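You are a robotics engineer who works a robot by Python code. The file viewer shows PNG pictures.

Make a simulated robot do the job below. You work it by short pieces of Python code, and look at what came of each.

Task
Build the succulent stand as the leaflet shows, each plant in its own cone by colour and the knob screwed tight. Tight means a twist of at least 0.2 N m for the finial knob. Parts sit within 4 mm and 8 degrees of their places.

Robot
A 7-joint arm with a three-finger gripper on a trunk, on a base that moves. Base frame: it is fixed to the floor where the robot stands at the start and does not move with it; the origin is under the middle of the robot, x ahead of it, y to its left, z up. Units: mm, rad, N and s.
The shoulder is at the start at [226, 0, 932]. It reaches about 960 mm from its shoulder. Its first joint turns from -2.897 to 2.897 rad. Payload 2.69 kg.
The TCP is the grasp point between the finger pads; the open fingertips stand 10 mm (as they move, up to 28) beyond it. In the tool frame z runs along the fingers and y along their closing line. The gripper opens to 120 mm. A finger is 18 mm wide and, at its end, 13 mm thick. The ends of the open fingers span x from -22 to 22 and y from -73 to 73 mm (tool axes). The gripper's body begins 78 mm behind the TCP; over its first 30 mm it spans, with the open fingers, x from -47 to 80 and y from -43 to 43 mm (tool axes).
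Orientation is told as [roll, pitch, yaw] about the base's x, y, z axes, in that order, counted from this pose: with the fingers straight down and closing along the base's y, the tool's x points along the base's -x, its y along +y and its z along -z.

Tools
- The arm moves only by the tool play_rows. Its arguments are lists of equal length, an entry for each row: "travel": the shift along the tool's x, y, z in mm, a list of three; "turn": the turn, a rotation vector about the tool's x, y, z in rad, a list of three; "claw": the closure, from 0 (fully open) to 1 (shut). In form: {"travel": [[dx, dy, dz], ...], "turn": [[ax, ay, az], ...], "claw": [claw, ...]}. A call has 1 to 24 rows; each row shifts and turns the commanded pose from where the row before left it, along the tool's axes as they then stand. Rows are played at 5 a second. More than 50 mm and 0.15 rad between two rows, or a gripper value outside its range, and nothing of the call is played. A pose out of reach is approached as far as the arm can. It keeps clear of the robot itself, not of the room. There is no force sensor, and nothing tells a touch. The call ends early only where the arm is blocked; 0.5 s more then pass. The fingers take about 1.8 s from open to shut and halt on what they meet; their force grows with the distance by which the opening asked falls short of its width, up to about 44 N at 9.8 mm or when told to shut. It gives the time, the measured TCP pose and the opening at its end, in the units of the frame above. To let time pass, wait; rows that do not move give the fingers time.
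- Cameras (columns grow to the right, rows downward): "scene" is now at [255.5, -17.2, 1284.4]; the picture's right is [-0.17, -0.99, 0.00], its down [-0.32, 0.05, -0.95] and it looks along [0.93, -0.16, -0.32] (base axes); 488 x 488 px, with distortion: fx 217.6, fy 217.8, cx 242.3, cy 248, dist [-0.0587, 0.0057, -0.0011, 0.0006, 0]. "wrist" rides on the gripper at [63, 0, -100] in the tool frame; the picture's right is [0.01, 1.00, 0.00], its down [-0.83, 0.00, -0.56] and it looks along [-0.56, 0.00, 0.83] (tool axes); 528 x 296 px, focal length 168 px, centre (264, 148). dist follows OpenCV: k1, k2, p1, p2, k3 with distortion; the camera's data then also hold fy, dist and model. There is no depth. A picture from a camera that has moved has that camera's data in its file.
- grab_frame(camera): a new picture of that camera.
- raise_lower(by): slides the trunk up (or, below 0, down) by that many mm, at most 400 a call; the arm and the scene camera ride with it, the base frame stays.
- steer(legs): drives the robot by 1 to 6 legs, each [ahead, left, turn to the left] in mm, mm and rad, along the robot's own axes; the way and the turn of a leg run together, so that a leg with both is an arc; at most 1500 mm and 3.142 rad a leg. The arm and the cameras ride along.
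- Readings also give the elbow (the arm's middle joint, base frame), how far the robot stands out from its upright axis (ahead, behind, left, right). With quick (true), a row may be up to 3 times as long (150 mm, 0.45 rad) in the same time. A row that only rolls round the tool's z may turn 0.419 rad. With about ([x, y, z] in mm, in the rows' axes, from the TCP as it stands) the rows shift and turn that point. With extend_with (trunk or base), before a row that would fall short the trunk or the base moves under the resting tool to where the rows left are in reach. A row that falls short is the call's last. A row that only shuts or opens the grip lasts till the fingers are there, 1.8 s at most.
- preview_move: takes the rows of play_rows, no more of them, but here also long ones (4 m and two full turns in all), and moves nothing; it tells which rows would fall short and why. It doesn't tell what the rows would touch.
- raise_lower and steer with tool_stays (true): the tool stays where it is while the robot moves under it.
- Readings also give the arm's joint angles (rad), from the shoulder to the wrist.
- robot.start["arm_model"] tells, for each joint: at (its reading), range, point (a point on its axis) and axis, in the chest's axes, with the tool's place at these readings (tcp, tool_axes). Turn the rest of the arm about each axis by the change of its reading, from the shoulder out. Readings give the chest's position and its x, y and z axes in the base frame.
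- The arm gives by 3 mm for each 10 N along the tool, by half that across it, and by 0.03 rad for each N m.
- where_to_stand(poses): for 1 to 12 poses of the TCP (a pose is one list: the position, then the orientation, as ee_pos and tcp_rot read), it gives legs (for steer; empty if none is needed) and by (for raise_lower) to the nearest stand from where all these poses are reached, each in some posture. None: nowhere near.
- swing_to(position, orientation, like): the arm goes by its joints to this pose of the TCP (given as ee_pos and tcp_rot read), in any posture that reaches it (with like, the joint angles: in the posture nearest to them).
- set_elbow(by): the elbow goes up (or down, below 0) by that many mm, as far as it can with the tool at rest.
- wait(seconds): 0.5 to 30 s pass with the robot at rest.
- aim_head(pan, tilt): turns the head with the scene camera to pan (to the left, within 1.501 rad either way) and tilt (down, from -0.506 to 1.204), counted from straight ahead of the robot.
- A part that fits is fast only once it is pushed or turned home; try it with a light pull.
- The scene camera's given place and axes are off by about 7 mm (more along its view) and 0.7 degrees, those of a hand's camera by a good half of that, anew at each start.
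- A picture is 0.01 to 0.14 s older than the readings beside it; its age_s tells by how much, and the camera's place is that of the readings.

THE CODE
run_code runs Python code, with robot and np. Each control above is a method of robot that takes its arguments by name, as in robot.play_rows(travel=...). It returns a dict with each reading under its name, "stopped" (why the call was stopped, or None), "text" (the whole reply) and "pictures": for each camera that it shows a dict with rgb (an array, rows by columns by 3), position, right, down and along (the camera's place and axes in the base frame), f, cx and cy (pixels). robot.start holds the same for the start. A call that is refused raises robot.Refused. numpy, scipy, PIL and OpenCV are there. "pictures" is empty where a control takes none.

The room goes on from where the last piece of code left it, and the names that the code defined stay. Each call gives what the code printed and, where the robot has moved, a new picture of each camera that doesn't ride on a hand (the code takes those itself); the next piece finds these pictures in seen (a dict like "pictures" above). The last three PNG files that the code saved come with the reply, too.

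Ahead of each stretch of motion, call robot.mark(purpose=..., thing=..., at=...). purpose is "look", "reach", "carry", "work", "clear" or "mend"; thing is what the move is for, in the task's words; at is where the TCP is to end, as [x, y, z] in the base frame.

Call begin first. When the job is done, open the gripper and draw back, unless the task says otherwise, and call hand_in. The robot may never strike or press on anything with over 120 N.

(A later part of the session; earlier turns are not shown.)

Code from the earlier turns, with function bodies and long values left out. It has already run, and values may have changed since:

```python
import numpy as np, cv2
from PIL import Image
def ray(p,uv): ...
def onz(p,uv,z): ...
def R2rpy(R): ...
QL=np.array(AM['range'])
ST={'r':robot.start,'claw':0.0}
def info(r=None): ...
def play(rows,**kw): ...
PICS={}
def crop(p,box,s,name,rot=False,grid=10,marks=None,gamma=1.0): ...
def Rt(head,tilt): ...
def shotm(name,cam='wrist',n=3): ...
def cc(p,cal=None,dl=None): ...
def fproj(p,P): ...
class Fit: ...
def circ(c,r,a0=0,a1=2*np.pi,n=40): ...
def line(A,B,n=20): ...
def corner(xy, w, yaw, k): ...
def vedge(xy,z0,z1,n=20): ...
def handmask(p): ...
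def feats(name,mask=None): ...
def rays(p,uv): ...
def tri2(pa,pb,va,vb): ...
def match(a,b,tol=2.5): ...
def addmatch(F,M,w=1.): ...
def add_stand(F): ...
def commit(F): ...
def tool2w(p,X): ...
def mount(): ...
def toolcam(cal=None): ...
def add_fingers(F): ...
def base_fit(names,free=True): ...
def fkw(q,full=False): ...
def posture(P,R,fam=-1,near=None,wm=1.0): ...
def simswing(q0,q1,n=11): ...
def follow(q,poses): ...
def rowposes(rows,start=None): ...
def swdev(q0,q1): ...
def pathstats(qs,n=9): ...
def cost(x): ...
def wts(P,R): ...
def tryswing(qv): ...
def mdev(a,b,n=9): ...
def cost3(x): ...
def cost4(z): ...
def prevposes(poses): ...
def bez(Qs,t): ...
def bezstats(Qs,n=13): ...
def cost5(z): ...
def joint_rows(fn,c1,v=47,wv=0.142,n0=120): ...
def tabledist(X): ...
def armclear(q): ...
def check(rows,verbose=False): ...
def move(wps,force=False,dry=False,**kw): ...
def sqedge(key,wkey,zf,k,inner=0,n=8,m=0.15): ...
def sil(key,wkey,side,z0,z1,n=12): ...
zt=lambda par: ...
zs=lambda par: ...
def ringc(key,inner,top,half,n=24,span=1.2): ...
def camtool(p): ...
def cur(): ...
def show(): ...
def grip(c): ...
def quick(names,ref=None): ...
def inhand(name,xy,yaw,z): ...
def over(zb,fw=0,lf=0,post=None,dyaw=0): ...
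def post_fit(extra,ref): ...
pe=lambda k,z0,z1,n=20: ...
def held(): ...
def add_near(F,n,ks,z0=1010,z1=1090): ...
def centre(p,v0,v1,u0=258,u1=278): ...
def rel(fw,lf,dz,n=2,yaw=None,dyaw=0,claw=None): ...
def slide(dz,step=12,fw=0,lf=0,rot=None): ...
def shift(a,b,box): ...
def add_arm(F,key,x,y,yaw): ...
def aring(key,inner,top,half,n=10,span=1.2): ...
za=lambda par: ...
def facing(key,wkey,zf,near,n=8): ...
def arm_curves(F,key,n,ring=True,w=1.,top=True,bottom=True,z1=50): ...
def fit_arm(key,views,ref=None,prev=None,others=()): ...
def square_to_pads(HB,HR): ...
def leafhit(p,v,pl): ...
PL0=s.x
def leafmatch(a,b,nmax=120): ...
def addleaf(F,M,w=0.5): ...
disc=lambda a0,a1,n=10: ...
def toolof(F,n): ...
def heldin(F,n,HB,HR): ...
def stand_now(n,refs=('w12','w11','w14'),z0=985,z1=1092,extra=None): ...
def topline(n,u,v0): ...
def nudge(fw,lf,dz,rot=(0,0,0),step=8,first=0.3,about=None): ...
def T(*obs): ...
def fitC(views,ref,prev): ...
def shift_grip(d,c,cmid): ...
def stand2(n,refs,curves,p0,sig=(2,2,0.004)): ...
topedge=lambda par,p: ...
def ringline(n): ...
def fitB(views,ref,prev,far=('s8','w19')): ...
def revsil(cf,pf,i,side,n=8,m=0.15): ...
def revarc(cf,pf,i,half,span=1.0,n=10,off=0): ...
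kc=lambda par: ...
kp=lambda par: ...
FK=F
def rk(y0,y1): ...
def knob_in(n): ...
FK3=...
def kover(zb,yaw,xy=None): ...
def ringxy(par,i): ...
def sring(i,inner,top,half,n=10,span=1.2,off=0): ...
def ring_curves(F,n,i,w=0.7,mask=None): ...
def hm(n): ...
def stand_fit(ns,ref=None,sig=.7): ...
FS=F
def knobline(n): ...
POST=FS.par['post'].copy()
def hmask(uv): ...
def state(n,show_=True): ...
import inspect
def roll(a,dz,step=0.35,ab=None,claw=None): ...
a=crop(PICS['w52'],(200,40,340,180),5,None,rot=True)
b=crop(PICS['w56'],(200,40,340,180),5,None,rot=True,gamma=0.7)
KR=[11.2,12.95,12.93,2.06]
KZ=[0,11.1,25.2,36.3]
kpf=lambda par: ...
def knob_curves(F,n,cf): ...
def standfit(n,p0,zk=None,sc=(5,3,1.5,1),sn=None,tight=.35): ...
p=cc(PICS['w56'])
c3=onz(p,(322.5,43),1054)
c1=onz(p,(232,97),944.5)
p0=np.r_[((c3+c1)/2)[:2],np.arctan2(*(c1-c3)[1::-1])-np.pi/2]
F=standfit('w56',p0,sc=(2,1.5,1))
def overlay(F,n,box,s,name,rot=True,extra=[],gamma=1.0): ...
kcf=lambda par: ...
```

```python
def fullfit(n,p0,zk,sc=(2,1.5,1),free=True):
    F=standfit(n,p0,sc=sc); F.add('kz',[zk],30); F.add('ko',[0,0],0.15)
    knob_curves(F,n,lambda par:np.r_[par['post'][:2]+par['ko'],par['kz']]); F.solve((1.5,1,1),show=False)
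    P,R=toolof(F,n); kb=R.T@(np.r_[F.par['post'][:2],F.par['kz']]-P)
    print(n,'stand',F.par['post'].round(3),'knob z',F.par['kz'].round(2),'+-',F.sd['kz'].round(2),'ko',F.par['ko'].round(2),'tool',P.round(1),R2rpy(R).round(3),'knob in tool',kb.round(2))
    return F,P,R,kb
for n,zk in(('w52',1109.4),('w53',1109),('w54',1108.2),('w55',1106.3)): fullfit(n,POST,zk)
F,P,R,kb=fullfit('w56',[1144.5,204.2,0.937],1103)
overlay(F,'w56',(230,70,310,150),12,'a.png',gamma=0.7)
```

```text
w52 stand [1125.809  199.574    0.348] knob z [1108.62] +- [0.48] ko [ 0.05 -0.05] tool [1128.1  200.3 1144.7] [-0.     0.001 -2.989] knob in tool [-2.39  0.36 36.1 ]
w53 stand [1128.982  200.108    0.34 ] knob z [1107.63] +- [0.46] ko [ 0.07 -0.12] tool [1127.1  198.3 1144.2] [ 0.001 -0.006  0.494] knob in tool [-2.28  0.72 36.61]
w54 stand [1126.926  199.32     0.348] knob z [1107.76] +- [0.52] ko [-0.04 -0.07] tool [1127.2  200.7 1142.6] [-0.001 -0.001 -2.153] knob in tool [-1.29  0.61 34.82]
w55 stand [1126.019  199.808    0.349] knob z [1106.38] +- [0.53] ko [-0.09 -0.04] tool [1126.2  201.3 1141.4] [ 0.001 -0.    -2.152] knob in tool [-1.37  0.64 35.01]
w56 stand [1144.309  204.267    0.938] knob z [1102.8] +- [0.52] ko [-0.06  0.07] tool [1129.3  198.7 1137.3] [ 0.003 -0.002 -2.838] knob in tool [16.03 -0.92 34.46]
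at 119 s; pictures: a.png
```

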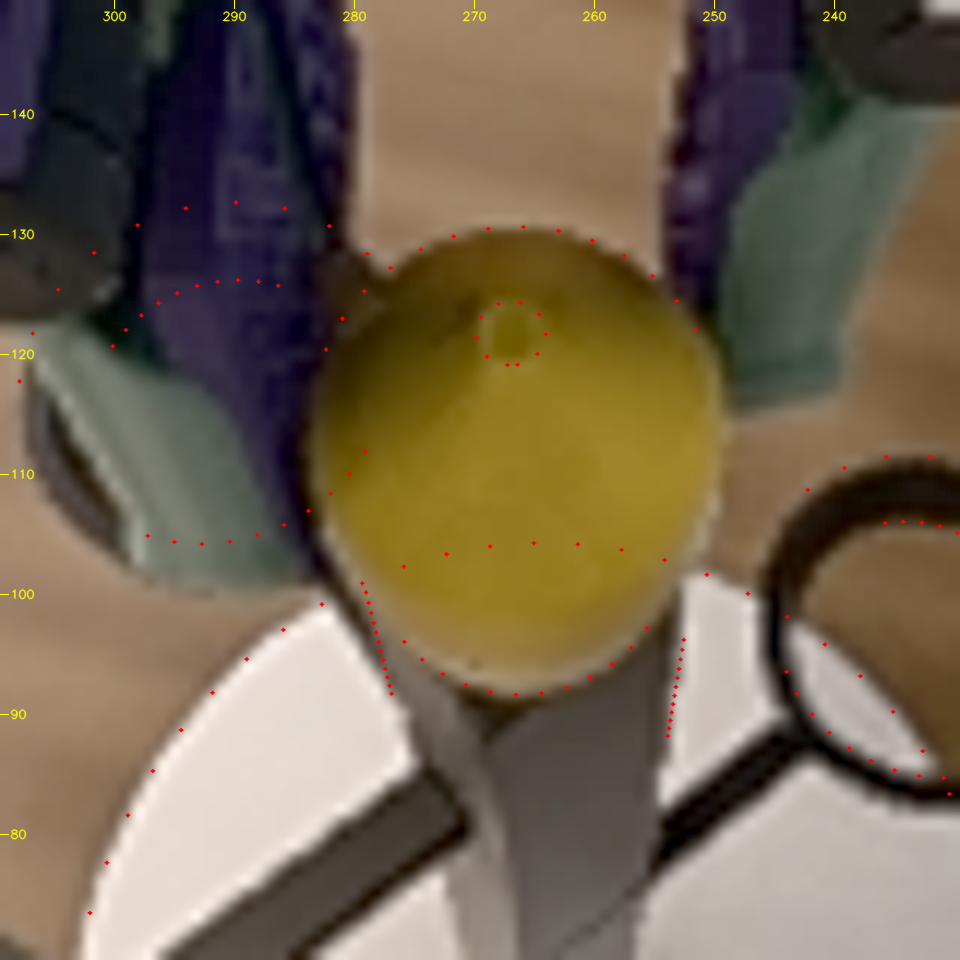

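```python
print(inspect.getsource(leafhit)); print(PL0)
X6=leafhit(PL0,cc(PICS['s52']),(119,310)) if len(inspect.signature(leafhit).parameters)==3 else None
print(X6)
```

```text
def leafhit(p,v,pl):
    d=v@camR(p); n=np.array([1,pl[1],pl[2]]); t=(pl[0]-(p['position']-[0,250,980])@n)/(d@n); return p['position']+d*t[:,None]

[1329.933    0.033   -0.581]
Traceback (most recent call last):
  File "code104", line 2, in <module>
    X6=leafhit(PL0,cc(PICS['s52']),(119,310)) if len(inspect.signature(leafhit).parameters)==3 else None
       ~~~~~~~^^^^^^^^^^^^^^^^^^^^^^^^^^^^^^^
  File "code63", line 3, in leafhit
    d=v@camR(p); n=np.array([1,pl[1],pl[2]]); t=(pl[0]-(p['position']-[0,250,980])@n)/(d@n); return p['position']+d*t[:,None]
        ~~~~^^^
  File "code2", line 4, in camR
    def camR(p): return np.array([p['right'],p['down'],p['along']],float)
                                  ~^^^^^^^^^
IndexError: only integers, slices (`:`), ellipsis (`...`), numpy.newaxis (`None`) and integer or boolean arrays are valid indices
at 119 s; pictures: none, as the robot has not moved
```

```python
def lhit(p,uv):
    o,v=ray(p,uv); n=np.array([1,PL0[1],PL0[2]]); t=(PL0[0]-(o-[0,250,980])@n)/(v@n); return o+v*t
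X6=lhit(cc(PICS['s52']),(119,310)); print(X6)
c=[]
for n,p in PICS.items():
    if n[0]!='w': continue
    p=cc(p); d=(X6-p['position'])@p['along']; uv=fproj(p,X6)[0]
    if d>0 and 10<uv[0]<518 and 10<uv[1]<200: c.append((round(d),n,uv.round()))
c.sort(key=lambda x:x[0]); print(c)
def rect(n,y0,y1,z0,z1,s=3):
    p=cc(PICS[n]); Y,Z=np.meshgrid(np.arange(y1,y0,-1/s),np.arange(z1,z0,-1/s)); Xx=PL0[0]-PL0[1]*(Y-250)-PL0[2]*(Z-980)
    uv=fproj(p,np.c_[Xx.ravel(),Y.ravel(),Z.ravel()]).reshape(Y.shape+(2,)).astype(np.float32)
    a=cv2.remap(np.asarray(p['rgb'],np.float32),uv[...,0],uv[...,1],cv2.INTER_CUBIC).clip(0,255).astype(np.uint8); cv2.putText(a,n,(5,20),0,0.6,(255,0,0),2); return a
ims=[rect(n,X6[1]-50,X6[1]+50,X6[2]-55,X6[2]+55) for _,n,_ in c[:12]]
while len(ims)%4: ims.append(ims[0]*0)
Image.fromarray(np.vstack([np.hstack(ims[i:i+4]) for i in range(0,len(ims),4)])).save('a.png')
```

```text
[1286.652  425.259  915.355]
[(360, 'w16', array([340., 172.])), (360, 'w17', array([340., 172.])), (377, 'w25', array([335., 154.])), (377, 'w26', array([335., 154.])), (394, 'w15', array([334., 123.])), (403, 'w6', array([ 10., 160.])), (404, 'w34', array([331., 133.])), (404, 'w35', array([331., 134.])), (426, 'w18', array([328., 168.])), (427, 'w14', array([328.,  86.])), (430, 'w43', array([326., 132.])), (430, 'w44', array([326., 132.])), (431, 'w13', array([327.,  84.])), (435, 'w27', array([325., 154.])), (437, 'w24', array([325.,  97.])), (440, 'w12', array([326.,  80.])), (440, 'w23', array([325.,  94.])), (446, 'w11', array([358.,  77.])), (446, 'w33', array([325., 100.])), (447, 'w22', array([324.,  89.])), (451, 'w32', array([323.,  98.])), (454, 'w42', array([323., 118.])), (456, 'w31', array([333.,  92.])), (459, 'w53', array([310., 174.])), (460, 'w36', array([321.,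 138.])), (460, 'w41', array([323., 116.])), (463, 'w4', array([296., 113.])), (469, 'w40', array([320., 111.])), (476, 'w30', array([444., 199.])), (478, 'w29', array([443., 199.])), (480, 'w45', array([320., 136.])), (489, 'w3', array([350., 118.])), (499, 'w28', array([422., 185.])), (574, 'w5', array([314., 106.])), (588, 'w21', array([449., 198.])), (589, 'w20', array([449., 198.])), (591, 'w19', array([438., 194.])), (774, 'w9', array([364., 193.])), (774, 'w10', array([364., 193.])), (840, 'w8', array([345., 189.]))]
at 119 s; pictures: a.png
```

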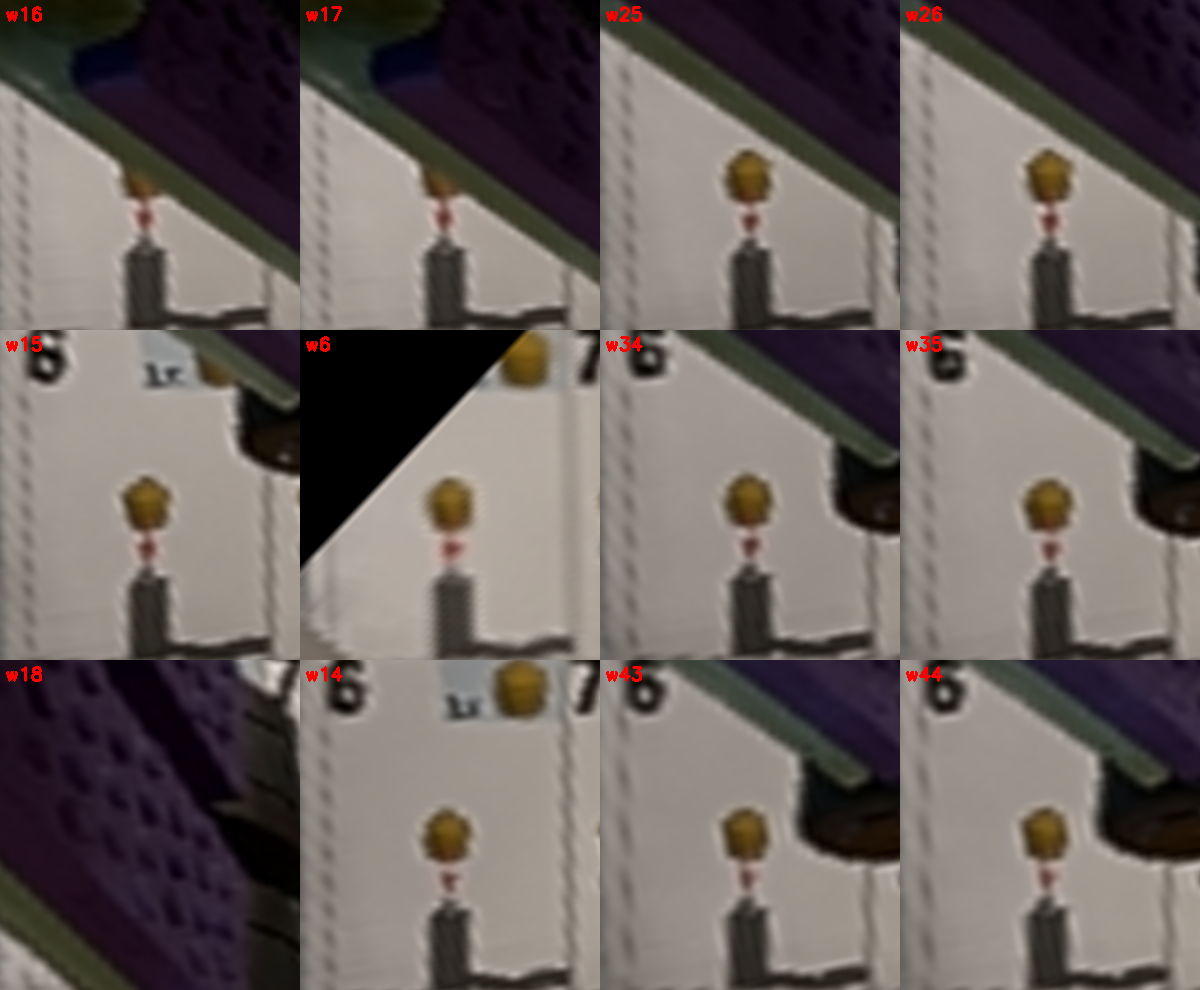

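```python
POST=F.par['post'].copy(); print(POST)
P,R=cur(); print(P,R2rpy(R))
d=np.array([16.0,-1.4,0.0])
rows=dict(travel=[[0,0,0],(d/2).tolist(),(d/2).tolist()]+[[0,0,0.2]]*14,turn=[[0,0,0]]*3+[[0,0,0.4]]*14,claw=[0.68]*17)
print(robot.preview_move(**rows)['text']); check(rows,True)
print(QL)
```

```text
[1144.309  204.267    0.938]
[1129.301  198.774 1137.134] [ 0.002 -0.003 -2.838]
every row is in reach
   [ 0.3   2.06 -1.41  0.84  1.86 -2.01 -2.71] 0.0 [ 870.    6. 1213.] [144. 110. 194.]
   [ 0.22  2.07 -1.47  0.71  1.84 -2.01 -2.78] 0.0 [ 871.   32. 1213.] [144. 111. 189.]
   [ 0.22  2.08 -1.52  0.71  1.88 -1.99 -1.98] 0.0 [ 869.   31. 1217.] [147. 111. 189.]
   [ 0.22  2.1  -1.57  0.71  1.93 -1.97 -1.19] 0.0 [ 867.   31. 1221.] [149. 110. 189.]
   [ 0.22  2.12 -1.62  0.71  1.99 -1.95 -0.4 ] 0.0 [ 864.   31. 1226.] [152. 110. 189.]
   [ 0.22  2.15 -1.69  0.71  2.05 -1.93  0.39] 0.0 [ 861.   32. 1231.] [156. 110. 189.]
   [ 0.22  2.16 -1.74  0.72  2.09 -1.91  1.18] 0.0 [ 859.   32. 1235.] [158. 109. 189.]
   [ 0.22  2.16 -1.74  0.72  2.09 -1.91  1.99] 0.0 [ 859.   32. 1234.] [158. 109. 189.]
   [ 0.22  2.16 -1.74  0.72  2.09 -1.91  2.79] 0.0 [ 859.   32. 1234.] [158. 108. 189.]
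   [ 0.22  2.16 -1.74  0.72  2.09 -1.91  2.79] 0.0 [ 859.   32. 1234.] [158. 108. 189.]
rows 17 clear table/post/wall [144. 108. 189.] min elbow z 1213.0 end q [ 0.22  2.16 -1.74  0.72  2.09 -1.91  2.79] err 0.0
[[-2.862  2.862]
 [-1.152  2.164]
 [-2.566  2.566]
 [ 0.035  2.566]
 [-2.862  2.862]
 [-2.007  2.007]
 [-3.002  3.002]]
at 119 s; pictures: scene
```

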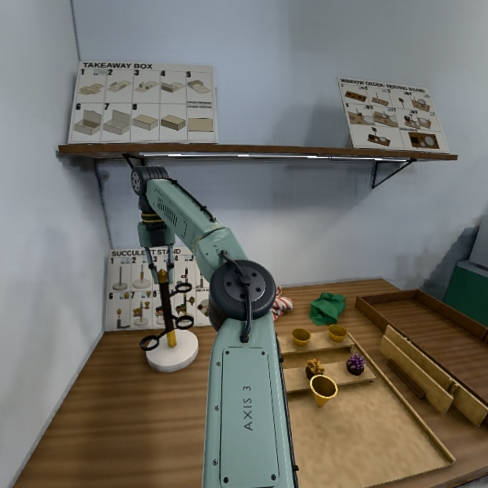

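```python
robot.mark(purpose='mend',thing='finial knob',at=[1144.3,204.3,1137.0])
r=play(dict(travel=[[0,0,0],(d/2).tolist(),(d/2).tolist()],turn=[[0,0,0]]*3,claw=[0.69]*3)); info()
shotm('w57'); F,P,R,kb=fullfit('w57',POST,1102.8)
overlay(F,'w57',(220,70,320,170),10,'a.png',gamma=0.7)
shotm('s57','scene'); crop(PICS['s57'],(135,250,195,310),14,'b.png')
```

```text
{'stopped': None, 'time_s': 120.1, 'ee_pos': [1143.5, 205.1, 1138.4], 'tcp_rot': [0.001, -0.004, -2.835], 'width': 37.5, 'joint angles': [0.218, 2.053, -1.428, 0.716, 1.805, -2.021, -2.766], 'elbow': [874.9, 32.3, 1207.3], 'chest position': [454.1, 25.2, 1038.5], 'robot x, y, heading': [327.2, 12.8, 0.089]}
w57 stand [1144.645  204.386    0.937] knob z [1102.75] +- [0.49] ko [-0.03 -0.01] tool [1143.1  207.3 1136.5] [ 0.002 -0.006 -2.837] knob in tool [ 0.8   3.13 33.78]
at 120 s; pictures: scene, a.png, b.png
```

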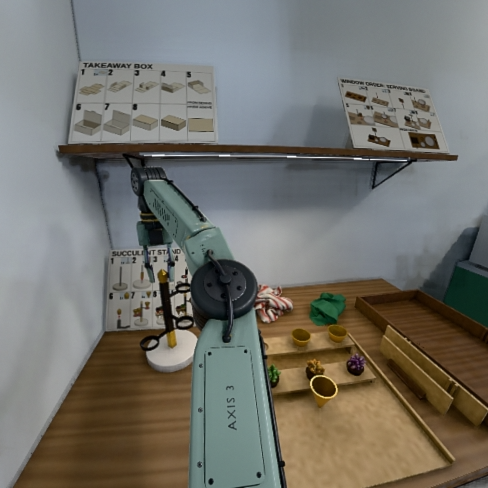

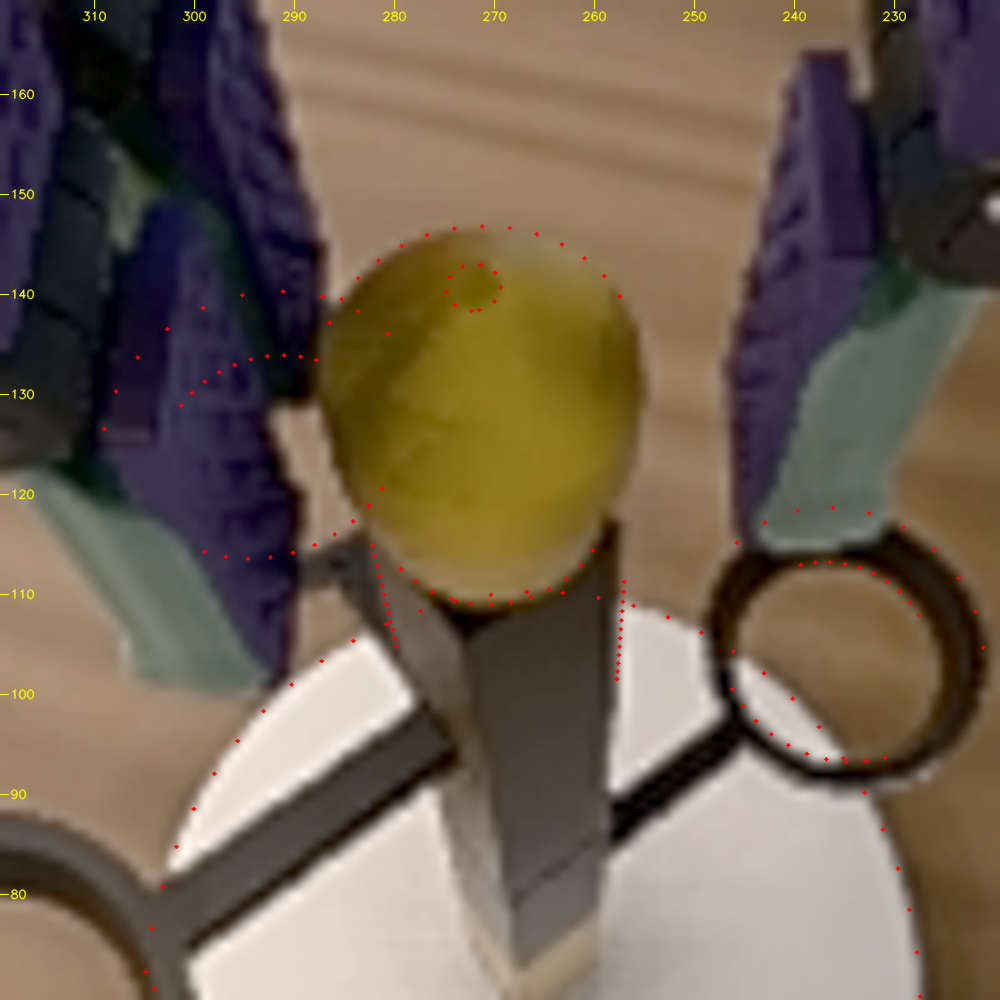

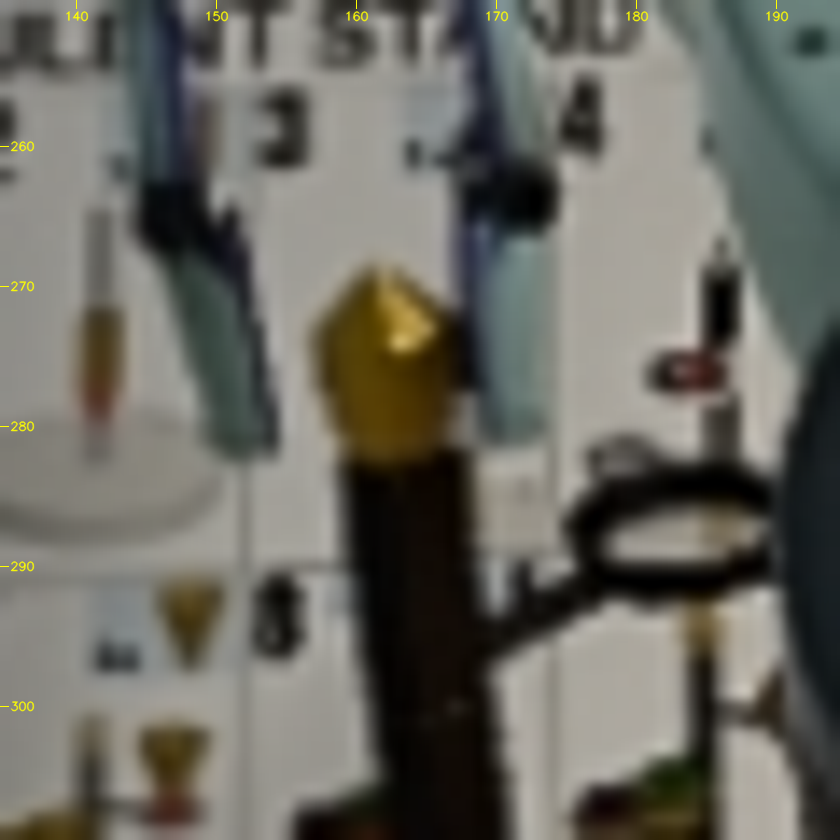

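```python
r=play(dict(travel=[[0.8,2.4,0],[0,0,0]],turn=[[0,0,0]]*2,claw=[0.69,0.84])); info()
shotm('w58'); F,P,R,kb=fullfit('w58',POST,1102.8)
```

```text
{'stopped': None, 'time_s': 121.0, 'ee_pos': [1147.1, 203.6, 1136.5], 'tcp_rot': [-0.001, -0.003, -2.835], 'width': 25.8, 'joint angles': [0.213, 2.051, -1.429, 0.7, 1.798, -2.023, -2.779], 'elbow': [876.6, 31.8, 1209.5], 'chest position': [454.0, 25.2, 1038.6], 'robot x, y, heading': [327.2, 12.8, 0.089]}
w58 stand [1145.499  203.598    0.933] knob z [1104.1] +- [0.48] ko [-0.04 -0.01] tool [1146.1  204.6 1137.6] [ 0.003 -0.004 -2.834] knob in tool [-0.7   0.68 33.49]
at 121 s; pictures: scene
```

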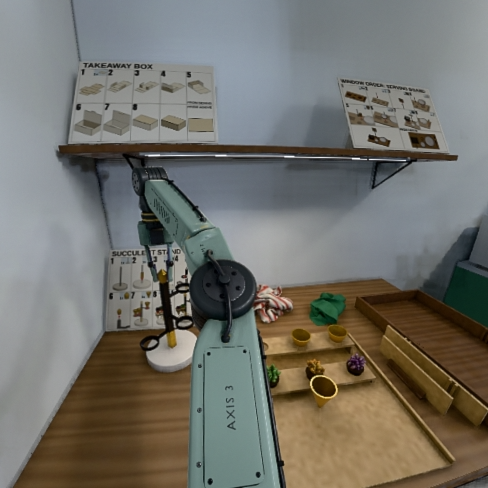

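```python
robot.mark(purpose='work',thing='finial knob',at=[1144.5,204.3,1136.0])
KB=np.array([-0.5,0.5,33.6])
rows,ab=roll(0.9,0.3,step=0.3)
r=play(rows,about=ab); info()
shotm('w59'); F,P,R,kb=fullfit('w59',POST,1102.8)
overlay(F,'w59',(180,0,360,170),6,'a.png',gamma=0.8)
```

```text
{'stopped': None, 'time_s': 122.1, 'ee_pos': [1147.3, 203.3, 1136.3], 'tcp_rot': [0.0, -0.004, 2.545], 'width': 25.8, 'joint angles': [0.218, 2.077, -1.497, 0.702, 1.868, -1.995, -1.885], 'elbow': [872.4, 30.5, 1213.7], 'chest position': [454.1, 25.2, 1038.5], 'robot x, y, heading': [327.2, 12.8, 0.089]}
w59 stand [1144.708  203.721    0.939] knob z [1104.16] +- [0.46] ko [-0.06 -0.01] tool [1145.5  204.  1137. ] [ 0.001 -0.003  2.549] knob in tool [-0.43  0.6  32.79]
at 122 s; pictures: scene, a.png
```

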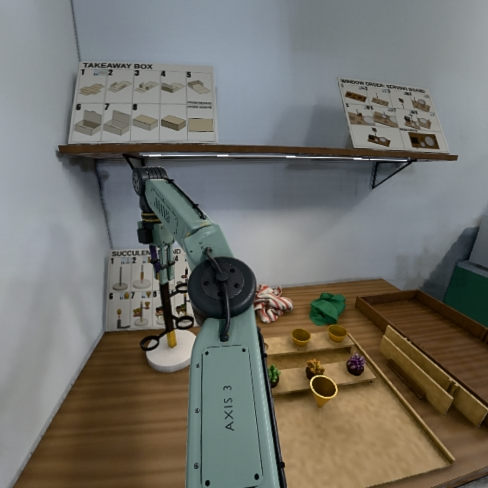

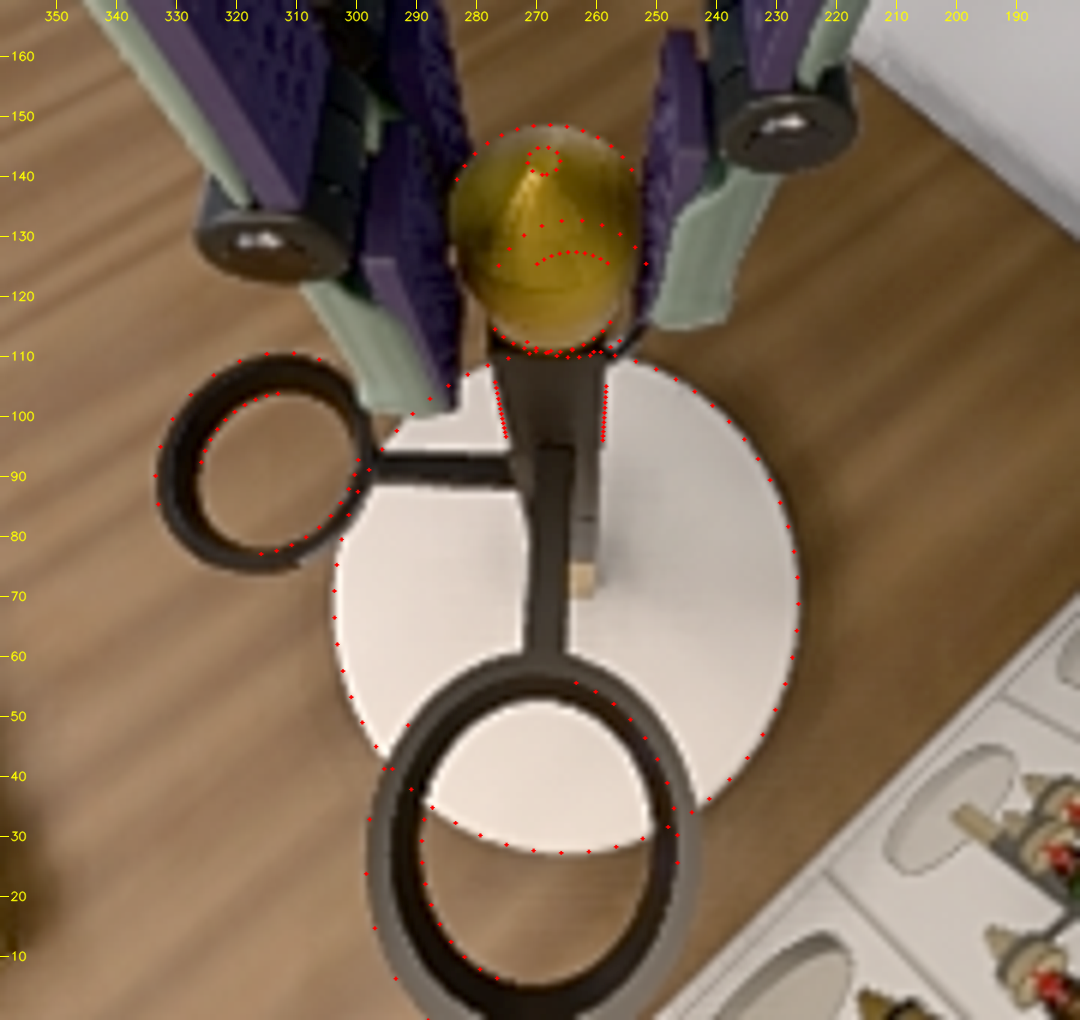

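```python
rows,ab=roll(2.0,0.5,step=0.34)
r=play(rows,about=ab); info()
shotm('w60'); F,P,R,kb=fullfit('w60',POST,1102.8)
overlay(F,'w60',(180,0,360,170),6,'a.png',gamma=0.8)
```

```text
{'stopped': None, 'time_s': 123.6, 'ee_pos': [1146.1, 202.4, 1135.5], 'tcp_rot': [0.0, -0.007, 0.547], 'width': 25.8, 'joint angles': [0.23, 2.131, -1.628, 0.721, 2.0, -1.941, 0.103], 'elbow': [861.2, 25.4, 1226.7], 'chest position': [455.5, 26.1, 1036.6], 'robot x, y, heading': [327.2, 12.8, 0.089]}
w60 stand [1145.893  202.547    0.93 ] knob z [1103.49] +- [0.44] ko [ 0.11 -0.04] tool [1145.7  201.6 1136.5] [ 0.002 -0.007  0.547] knob in tool [-0.42  0.69 33.02]
at 124 s; pictures: scene, a.png
```

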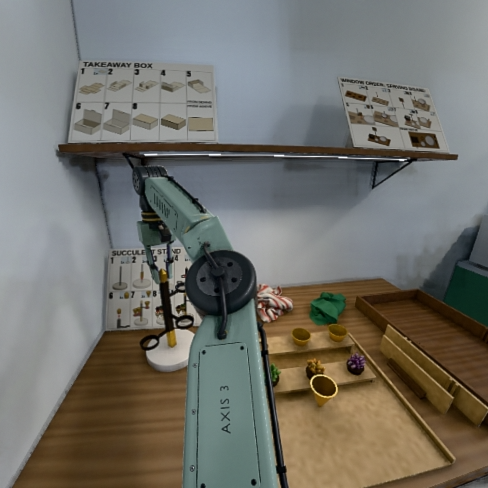

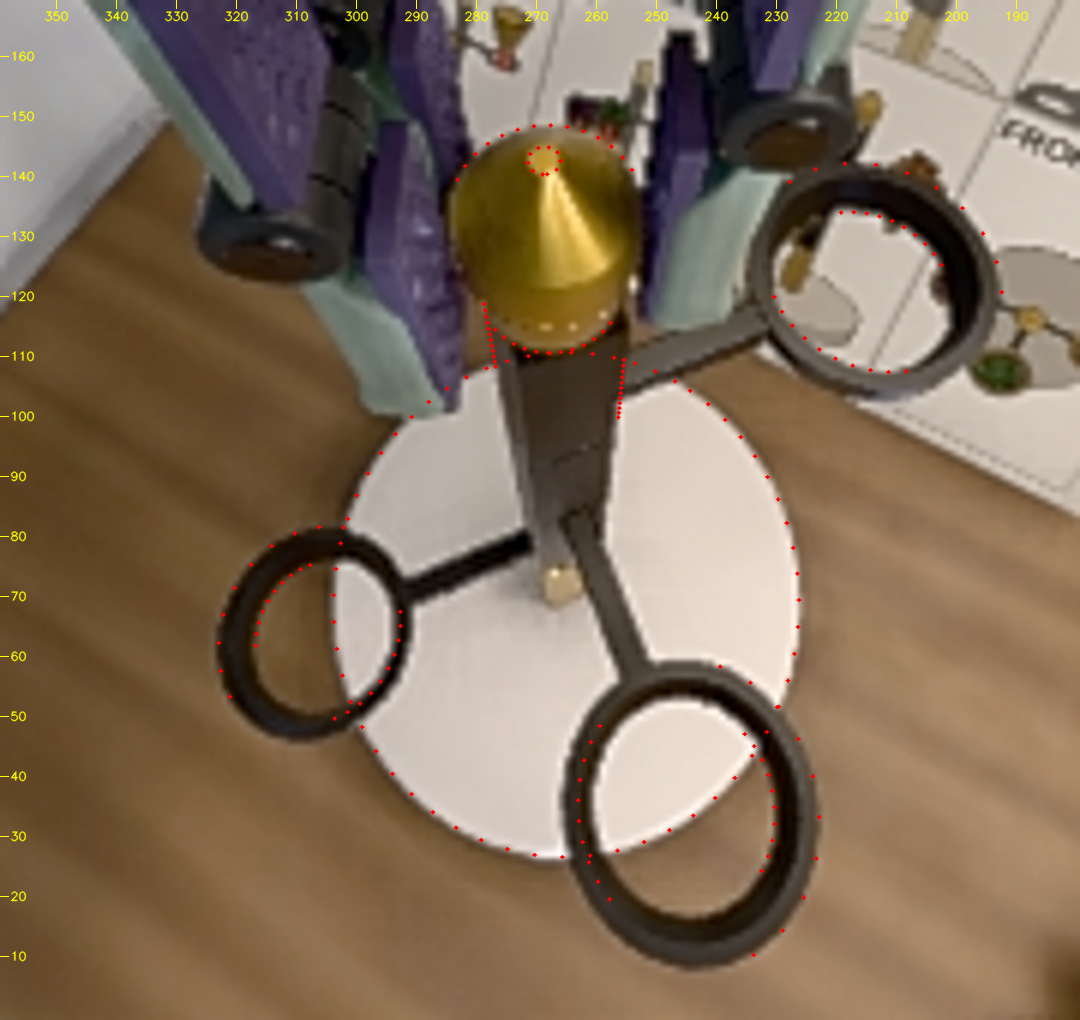

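```python
for nm in('w61','w62'):
    rows,ab=roll(1.35,0.35,step=0.34)
    r=play(rows,about=ab); info()
    shotm(nm); F,P,R,kb=fullfit(nm,POST,1102.8,sc=(3,2,1.5,1))
    if r['stopped'] or abs(F.par['post'][2]-POST[2])>0.03 or abs(kb[0]-KB[0])>1.5 or abs(r['width']-25.8)>0.5: break
overlay(F,nm,(180,0,360,170),6,'a.png',gamma=0.8)
```

```text
{'stopped': None, 'time_s': 124.8, 'ee_pos': [1145.7, 202.9, 1135.2], 'tcp_rot': [0.003, -0.003, -0.806], 'width': 25.8, 'joint angles': [0.227, 2.164, -1.717, 0.723, 2.079, -1.913, 1.442], 'elbow': [858.5, 27.1, 1236.6], 'chest position': [455.4, 26.2, 1036.7], 'robot x, y, heading': [327.2, 12.8, 0.089]}
w61 stand [1146.563  203.475    0.935] knob z [1103.62] +- [0.44] ko [0.11 0.03] tool [1145.6  203.6 1136.8] [ 0.005 -0.004 -0.806] knob in tool [-0.55  0.43 33.18]
{'stopped': None, 'time_s': 126.0, 'ee_pos': [1146.1, 203.0, 1135.3], 'tcp_rot': [0.002, 0.001, -2.153], 'width': 25.8, 'joint angles': [0.222, 2.171, -1.744, 0.717, 2.101, -1.906, 2.782], 'elbow': [857.8, 33.0, 1231.4], 'chest position': [455.5, 26.3, 1036.6], 'robot x, y, heading': [327.2, 12.8, 0.089]}
w62 stand [1144.556  204.189    0.937] knob z [1103.] +- [0.48] ko [-0.   -0.01] tool [1144.4  205.1 1136. ] [ 0.004  0.002 -2.152] knob in tool [-0.72  0.44 32.99]
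at 126 s; pictures: scene, a.png
```

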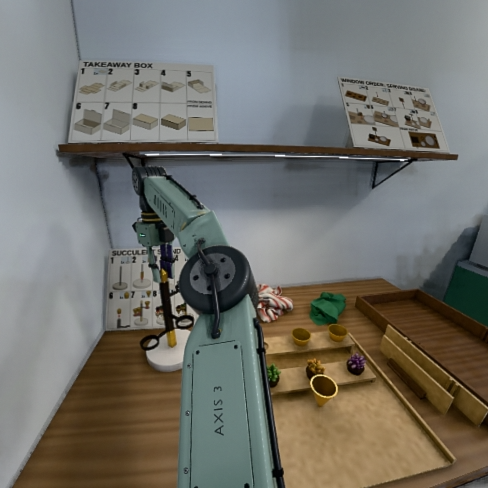

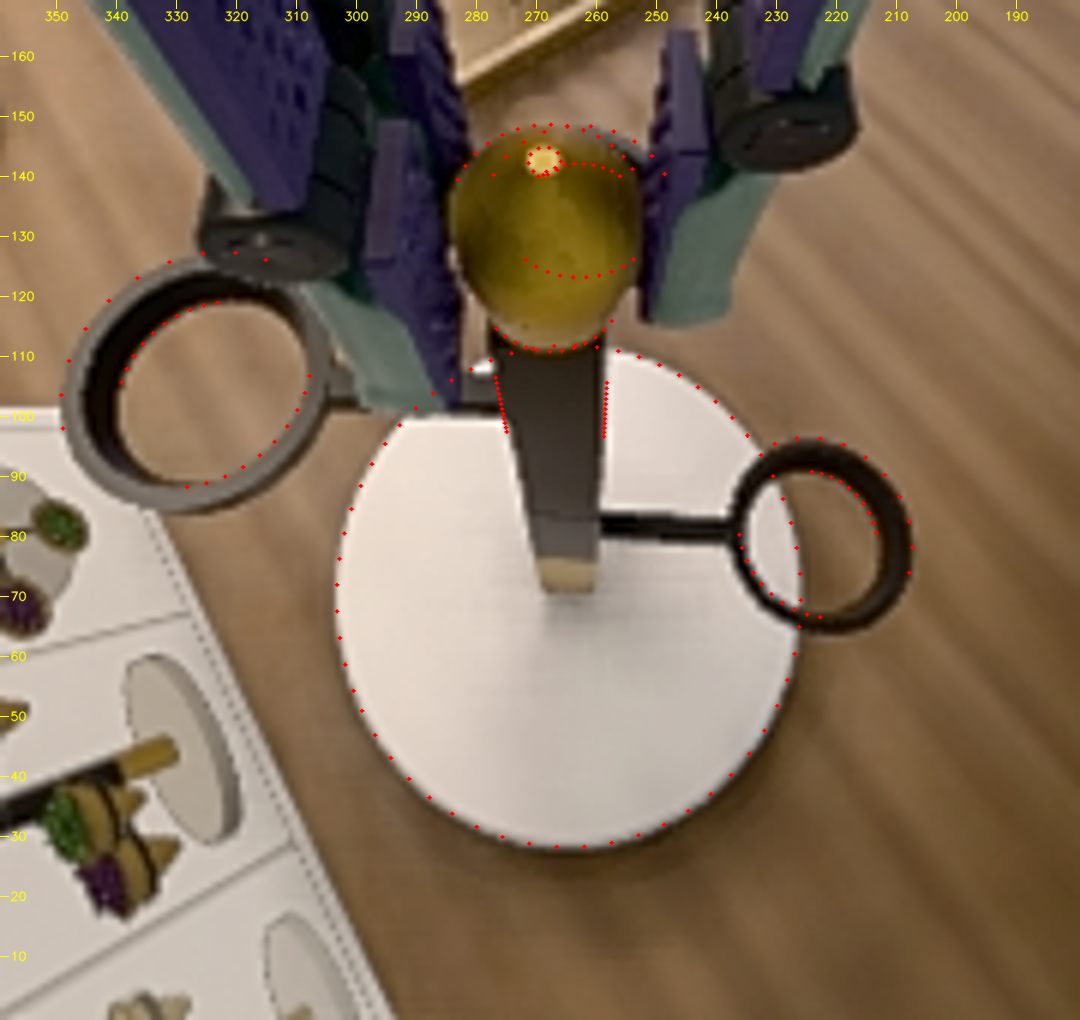

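```python
robot.mark(purpose='work',thing='finial knob',at=[1144.5,204.3,1135.5])
def windback(a=5.6,c=0.71):
    rows,ab=roll(-a,0,step=0.4,claw=c)
    rows={k:[z]+v for (k,v),z in zip(rows.items(),([0,0,0],[0,0,0],c))}
    r=play(rows,about=ab); info(); return r
r=windback()
shotm('w63'); F,P,R,kb=fullfit('w63',POST,1102.8)
overlay(F,'w63',(220,70,320,170),10,'a.png',gamma=0.7)
```

```text
{'stopped': None, 'time_s': 129.9, 'ee_pos': [1146.2, 203.2, 1134.4], 'tcp_rot': [-0.004, -0.002, -2.834], 'width': 35.2, 'joint angles': [0.227, 2.047, -1.422, 0.723, 1.803, -2.016, -2.768], 'elbow': [872.8, 26.0, 1208.8], 'chest position': [455.7, 25.9, 1038.9], 'robot x, y, heading': [327.2, 12.8, 0.089]}
w63 stand [1145.245  204.489    0.933] knob z [1102.73] +- [0.48] ko [-0.05 -0.02] tool [1145.3  204.8 1135.3] [-0.003 -0.002 -2.834] knob in tool [-0.03  0.4  32.56]
at 130 s; pictures: scene, a.png
```

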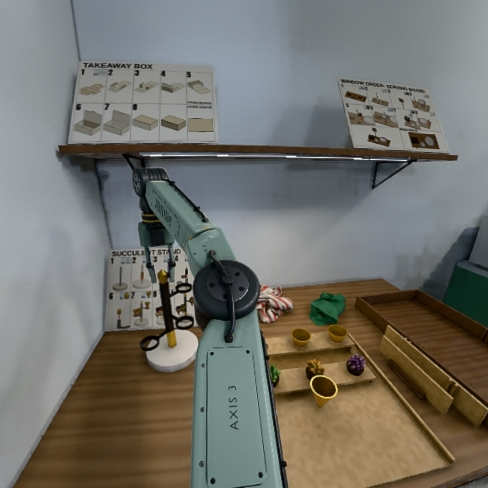

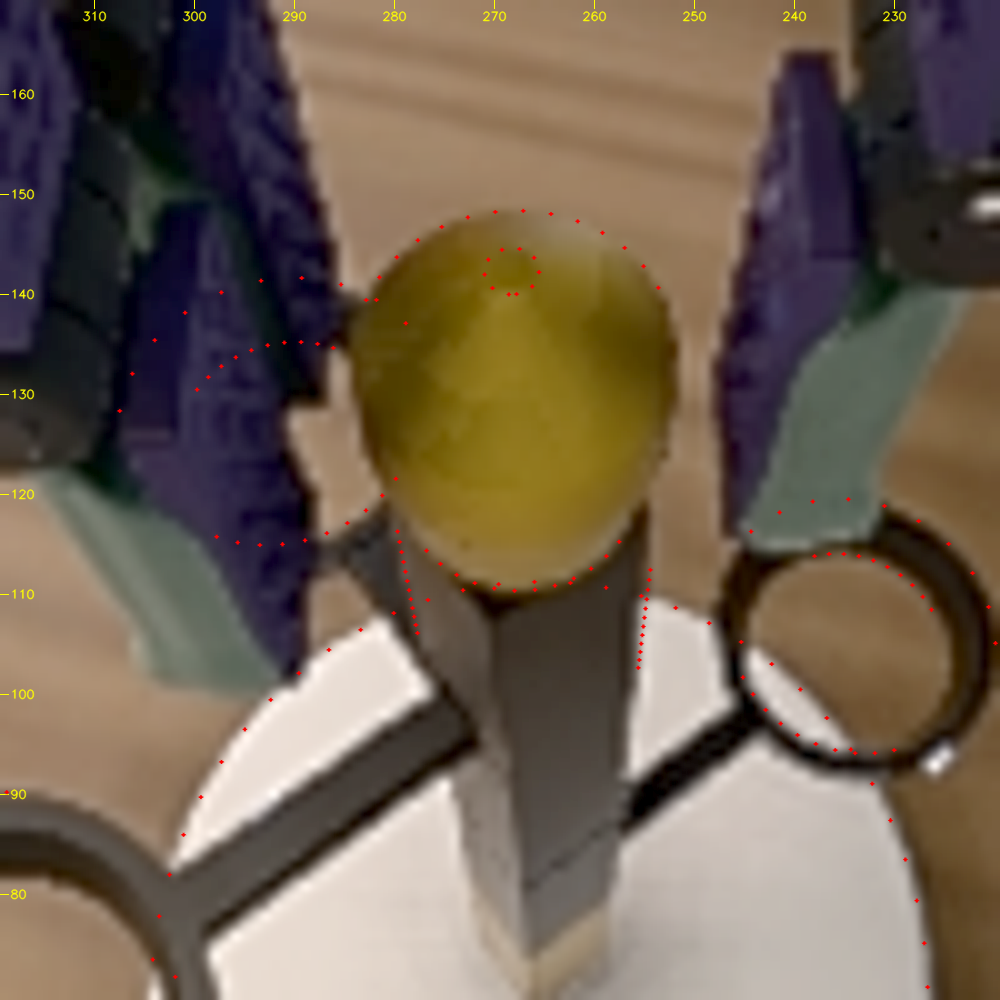

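```python
WN=[63]
def nxt():
    WN[0]+=1; return 'w%d'%WN[0]
def stroke(steps,c=0.84,feed=0.2):
    global F,P,R,kb
    for i,a in enumerate(steps):
        rows,ab=roll(a,a*feed,step=0.36,claw=c)
        if ST['claw']!=c: rows={k:[z]+v for (k,v),z in zip(rows.items(),([0,0,0],[0,0,0],c))}
        r=play(rows,about=ab); info(); nm=nxt()
        shotm(nm); F,P,R,kb=fullfit(nm,POST,1102.,sc=(3,2,1.5,1))
        if r['stopped'] or abs(F.par['post'][2]-POST[2])>0.025 or abs(kb[0]-KB[0])>1.5 or np.abs(F.par['dl_'+nm][3:]).max()>3: print('halt'); break
    overlay(F,nm,(180,0,360,170),6,'a.png',gamma=0.8)
KB=np.array([-0.2,0.45,32.6])
stroke([1.7,1.3,1.3,1.3])
```

```text
{'stopped': None, 'time_s': 132.0, 'ee_pos': [1145.4, 202.3, 1135.2], 'tcp_rot': [-0.004, -0.002, 1.747], 'width': 26.1, 'joint angles': [0.229, 2.091, -1.527, 0.721, 1.902, -1.976, -1.08], 'elbow': [868.3, 27.7, 1214.3], 'chest position': [455.5, 26.4, 1036.7], 'robot x, y, heading': [327.2, 12.8, 0.089]}
w64 stand [1145.879  204.938    0.938] knob z [1102.58] +- [0.48] ko [-0.01  0.03] tool [1146.4  205.2 1134.6] [-0.004 -0.003  1.747] knob in tool [ 0.22  0.71 32.06]
{'stopped': None, 'time_s': 133.3, 'ee_pos': [1147.1, 203.9, 1134.2], 'tcp_rot': [0.001, -0.004, 0.446], 'width': 26.1, 'joint angles': [0.232, 2.119, -1.6, 0.723, 1.972, -1.948, 0.211], 'elbow': [864.4, 25.7, 1223.0], 'chest position': [455.6, 26.3, 1036.9], 'robot x, y, heading': [327.2, 12.8, 0.089]}
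w65 stand [1146.221  204.419    0.929] knob z [1102.24] +- [0.44] ko [0.03 0.03] tool [1146.7  203.7 1134.2] [ 0.001 -0.007  0.444] knob in tool [ 0.29  0.81 32.  ]
{'stopped': None, 'time_s': 134.4, 'ee_pos': [1145.9, 201.6, 1134.5], 'tcp_rot': [0.004, -0.001, -0.855], 'width': 26.1, 'joint angles': [0.236, 2.152, -1.695, 0.738, 2.063, -1.911, 1.499], 'elbow': [860.2, 25.0, 1231.1], 'chest position': [454.6, 26.2, 1037.6], 'robot x, y, heading': [327.2, 12.8, 0.089]}
w66 stand [1144.57   202.781    0.935] knob z [1102.63] +- [0.44] ko [ 0.04 -0.04] tool [1144.3  201.8 1134.4] [ 0.005 -0.001 -0.854] knob in tool [ 0.6   0.64 31.8 ]
{'stopped': None, 'time_s': 135.7, 'ee_pos': [1145.4, 202.1, 1134.3], 'tcp_rot': [0.002, -0.001, -2.151], 'width': 26.1, 'joint angles': [0.227, 2.161, -1.723, 0.731, 2.082, -1.908, 2.791], 'elbow': [859.4, 26.6, 1232.6], 'chest position': [454.3, 26.0, 1037.7], 'robot x, y, heading': [327.2, 12.8, 0.089]}
w67 stand [1144.912  204.411    0.936] knob z [1101.99] +- [0.48] ko [ 0.03 -0.04] tool [1144.4  204.4 1133.7] [ 0.003 -0.002 -2.152] knob in tool [ 0.37  0.36 31.68]
at 136 s; pictures: scene, a.png
```

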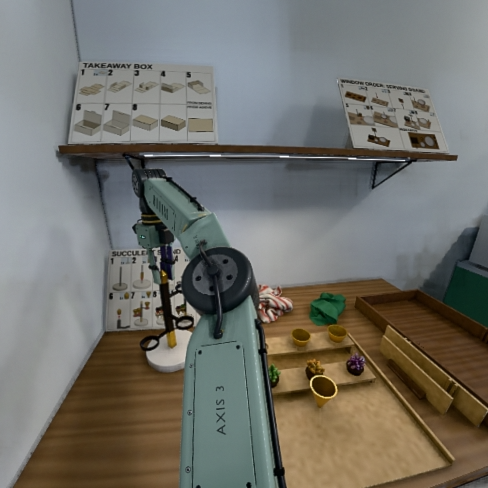

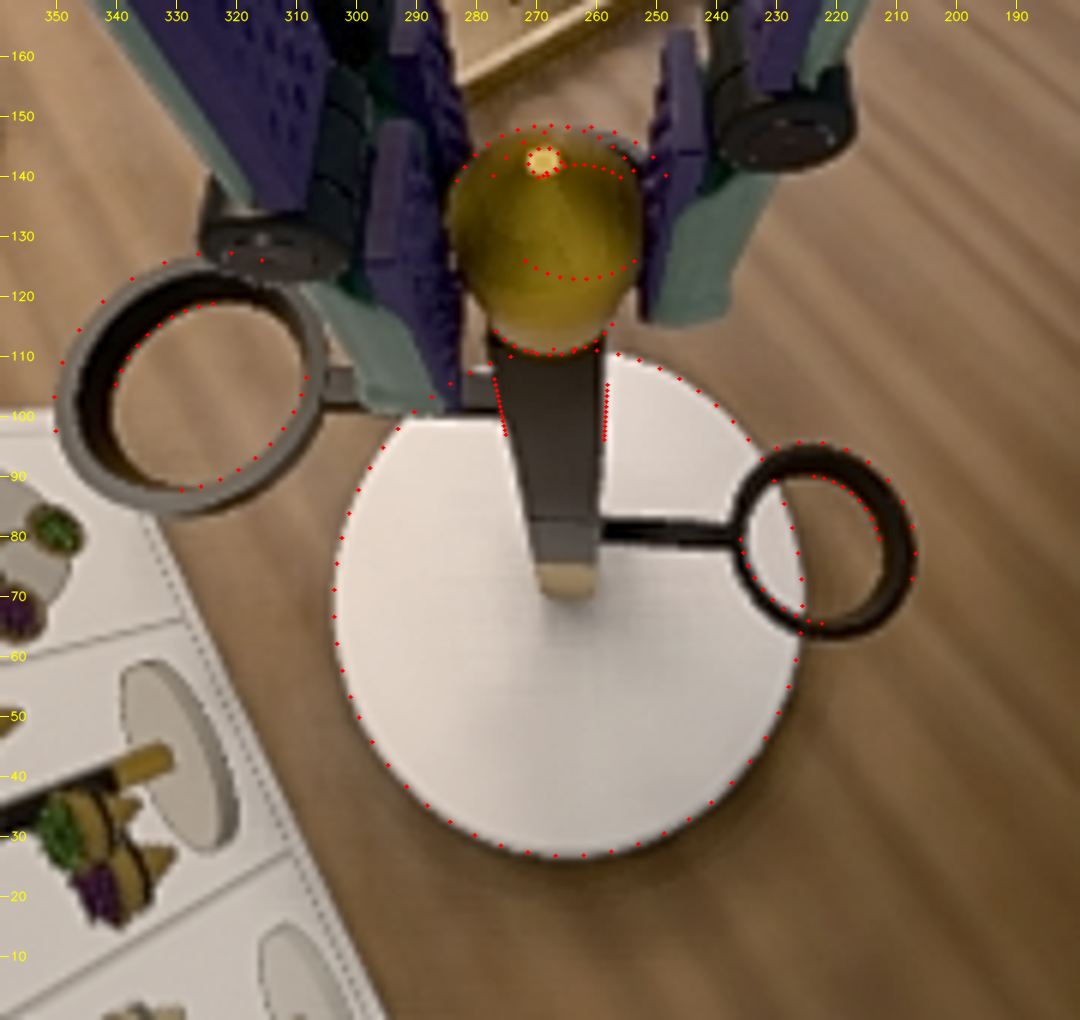

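```python
def windback(a=5.6,c=0.71,dz=0):
    rows,ab=roll(-a,dz,step=0.4,claw=c)
    rows={k:[z]+v for (k,v),z in zip(rows.items(),([0,0,0],[0,0,0],c))}
    r=play(rows,about=ab); info(); return r
KB=np.array([0.2,0.45,32.])
r=windback(dz=-1.5); nm=nxt()
shotm(nm); F,P,R,kb=fullfit(nm,POST,1102.)
ims=[crop(PICS[n],(245,90,295,150),10,None,rot=True,gamma=0.55) for n in('w57','w63',nm)]
Image.fromarray(np.hstack(ims)).save('a.png')
```

```text
{'stopped': None, 'time_s': 139.4, 'ee_pos': [1144.3, 203.8, 1134.7], 'tcp_rot': [0.0, 0.0, -2.829], 'width': 35.0, 'joint angles': [0.223, 2.044, -1.41, 0.721, 1.789, -2.021, -2.773], 'elbow': [874.6, 29.9, 1207.2], 'chest position': [454.5, 26.2, 1037.2], 'robot x, y, heading': [327.2, 12.8, 0.089]}
w68 stand [1144.439  205.007    0.93 ] knob z [1102.35] +- [0.49] ko [-0.05 -0.02] tool [1144.2  205.8 1136.1] [-0.001 -0.001 -2.83 ] knob in tool [-0.04  0.87 33.77]
at 139 s; pictures: scene, a.png
```

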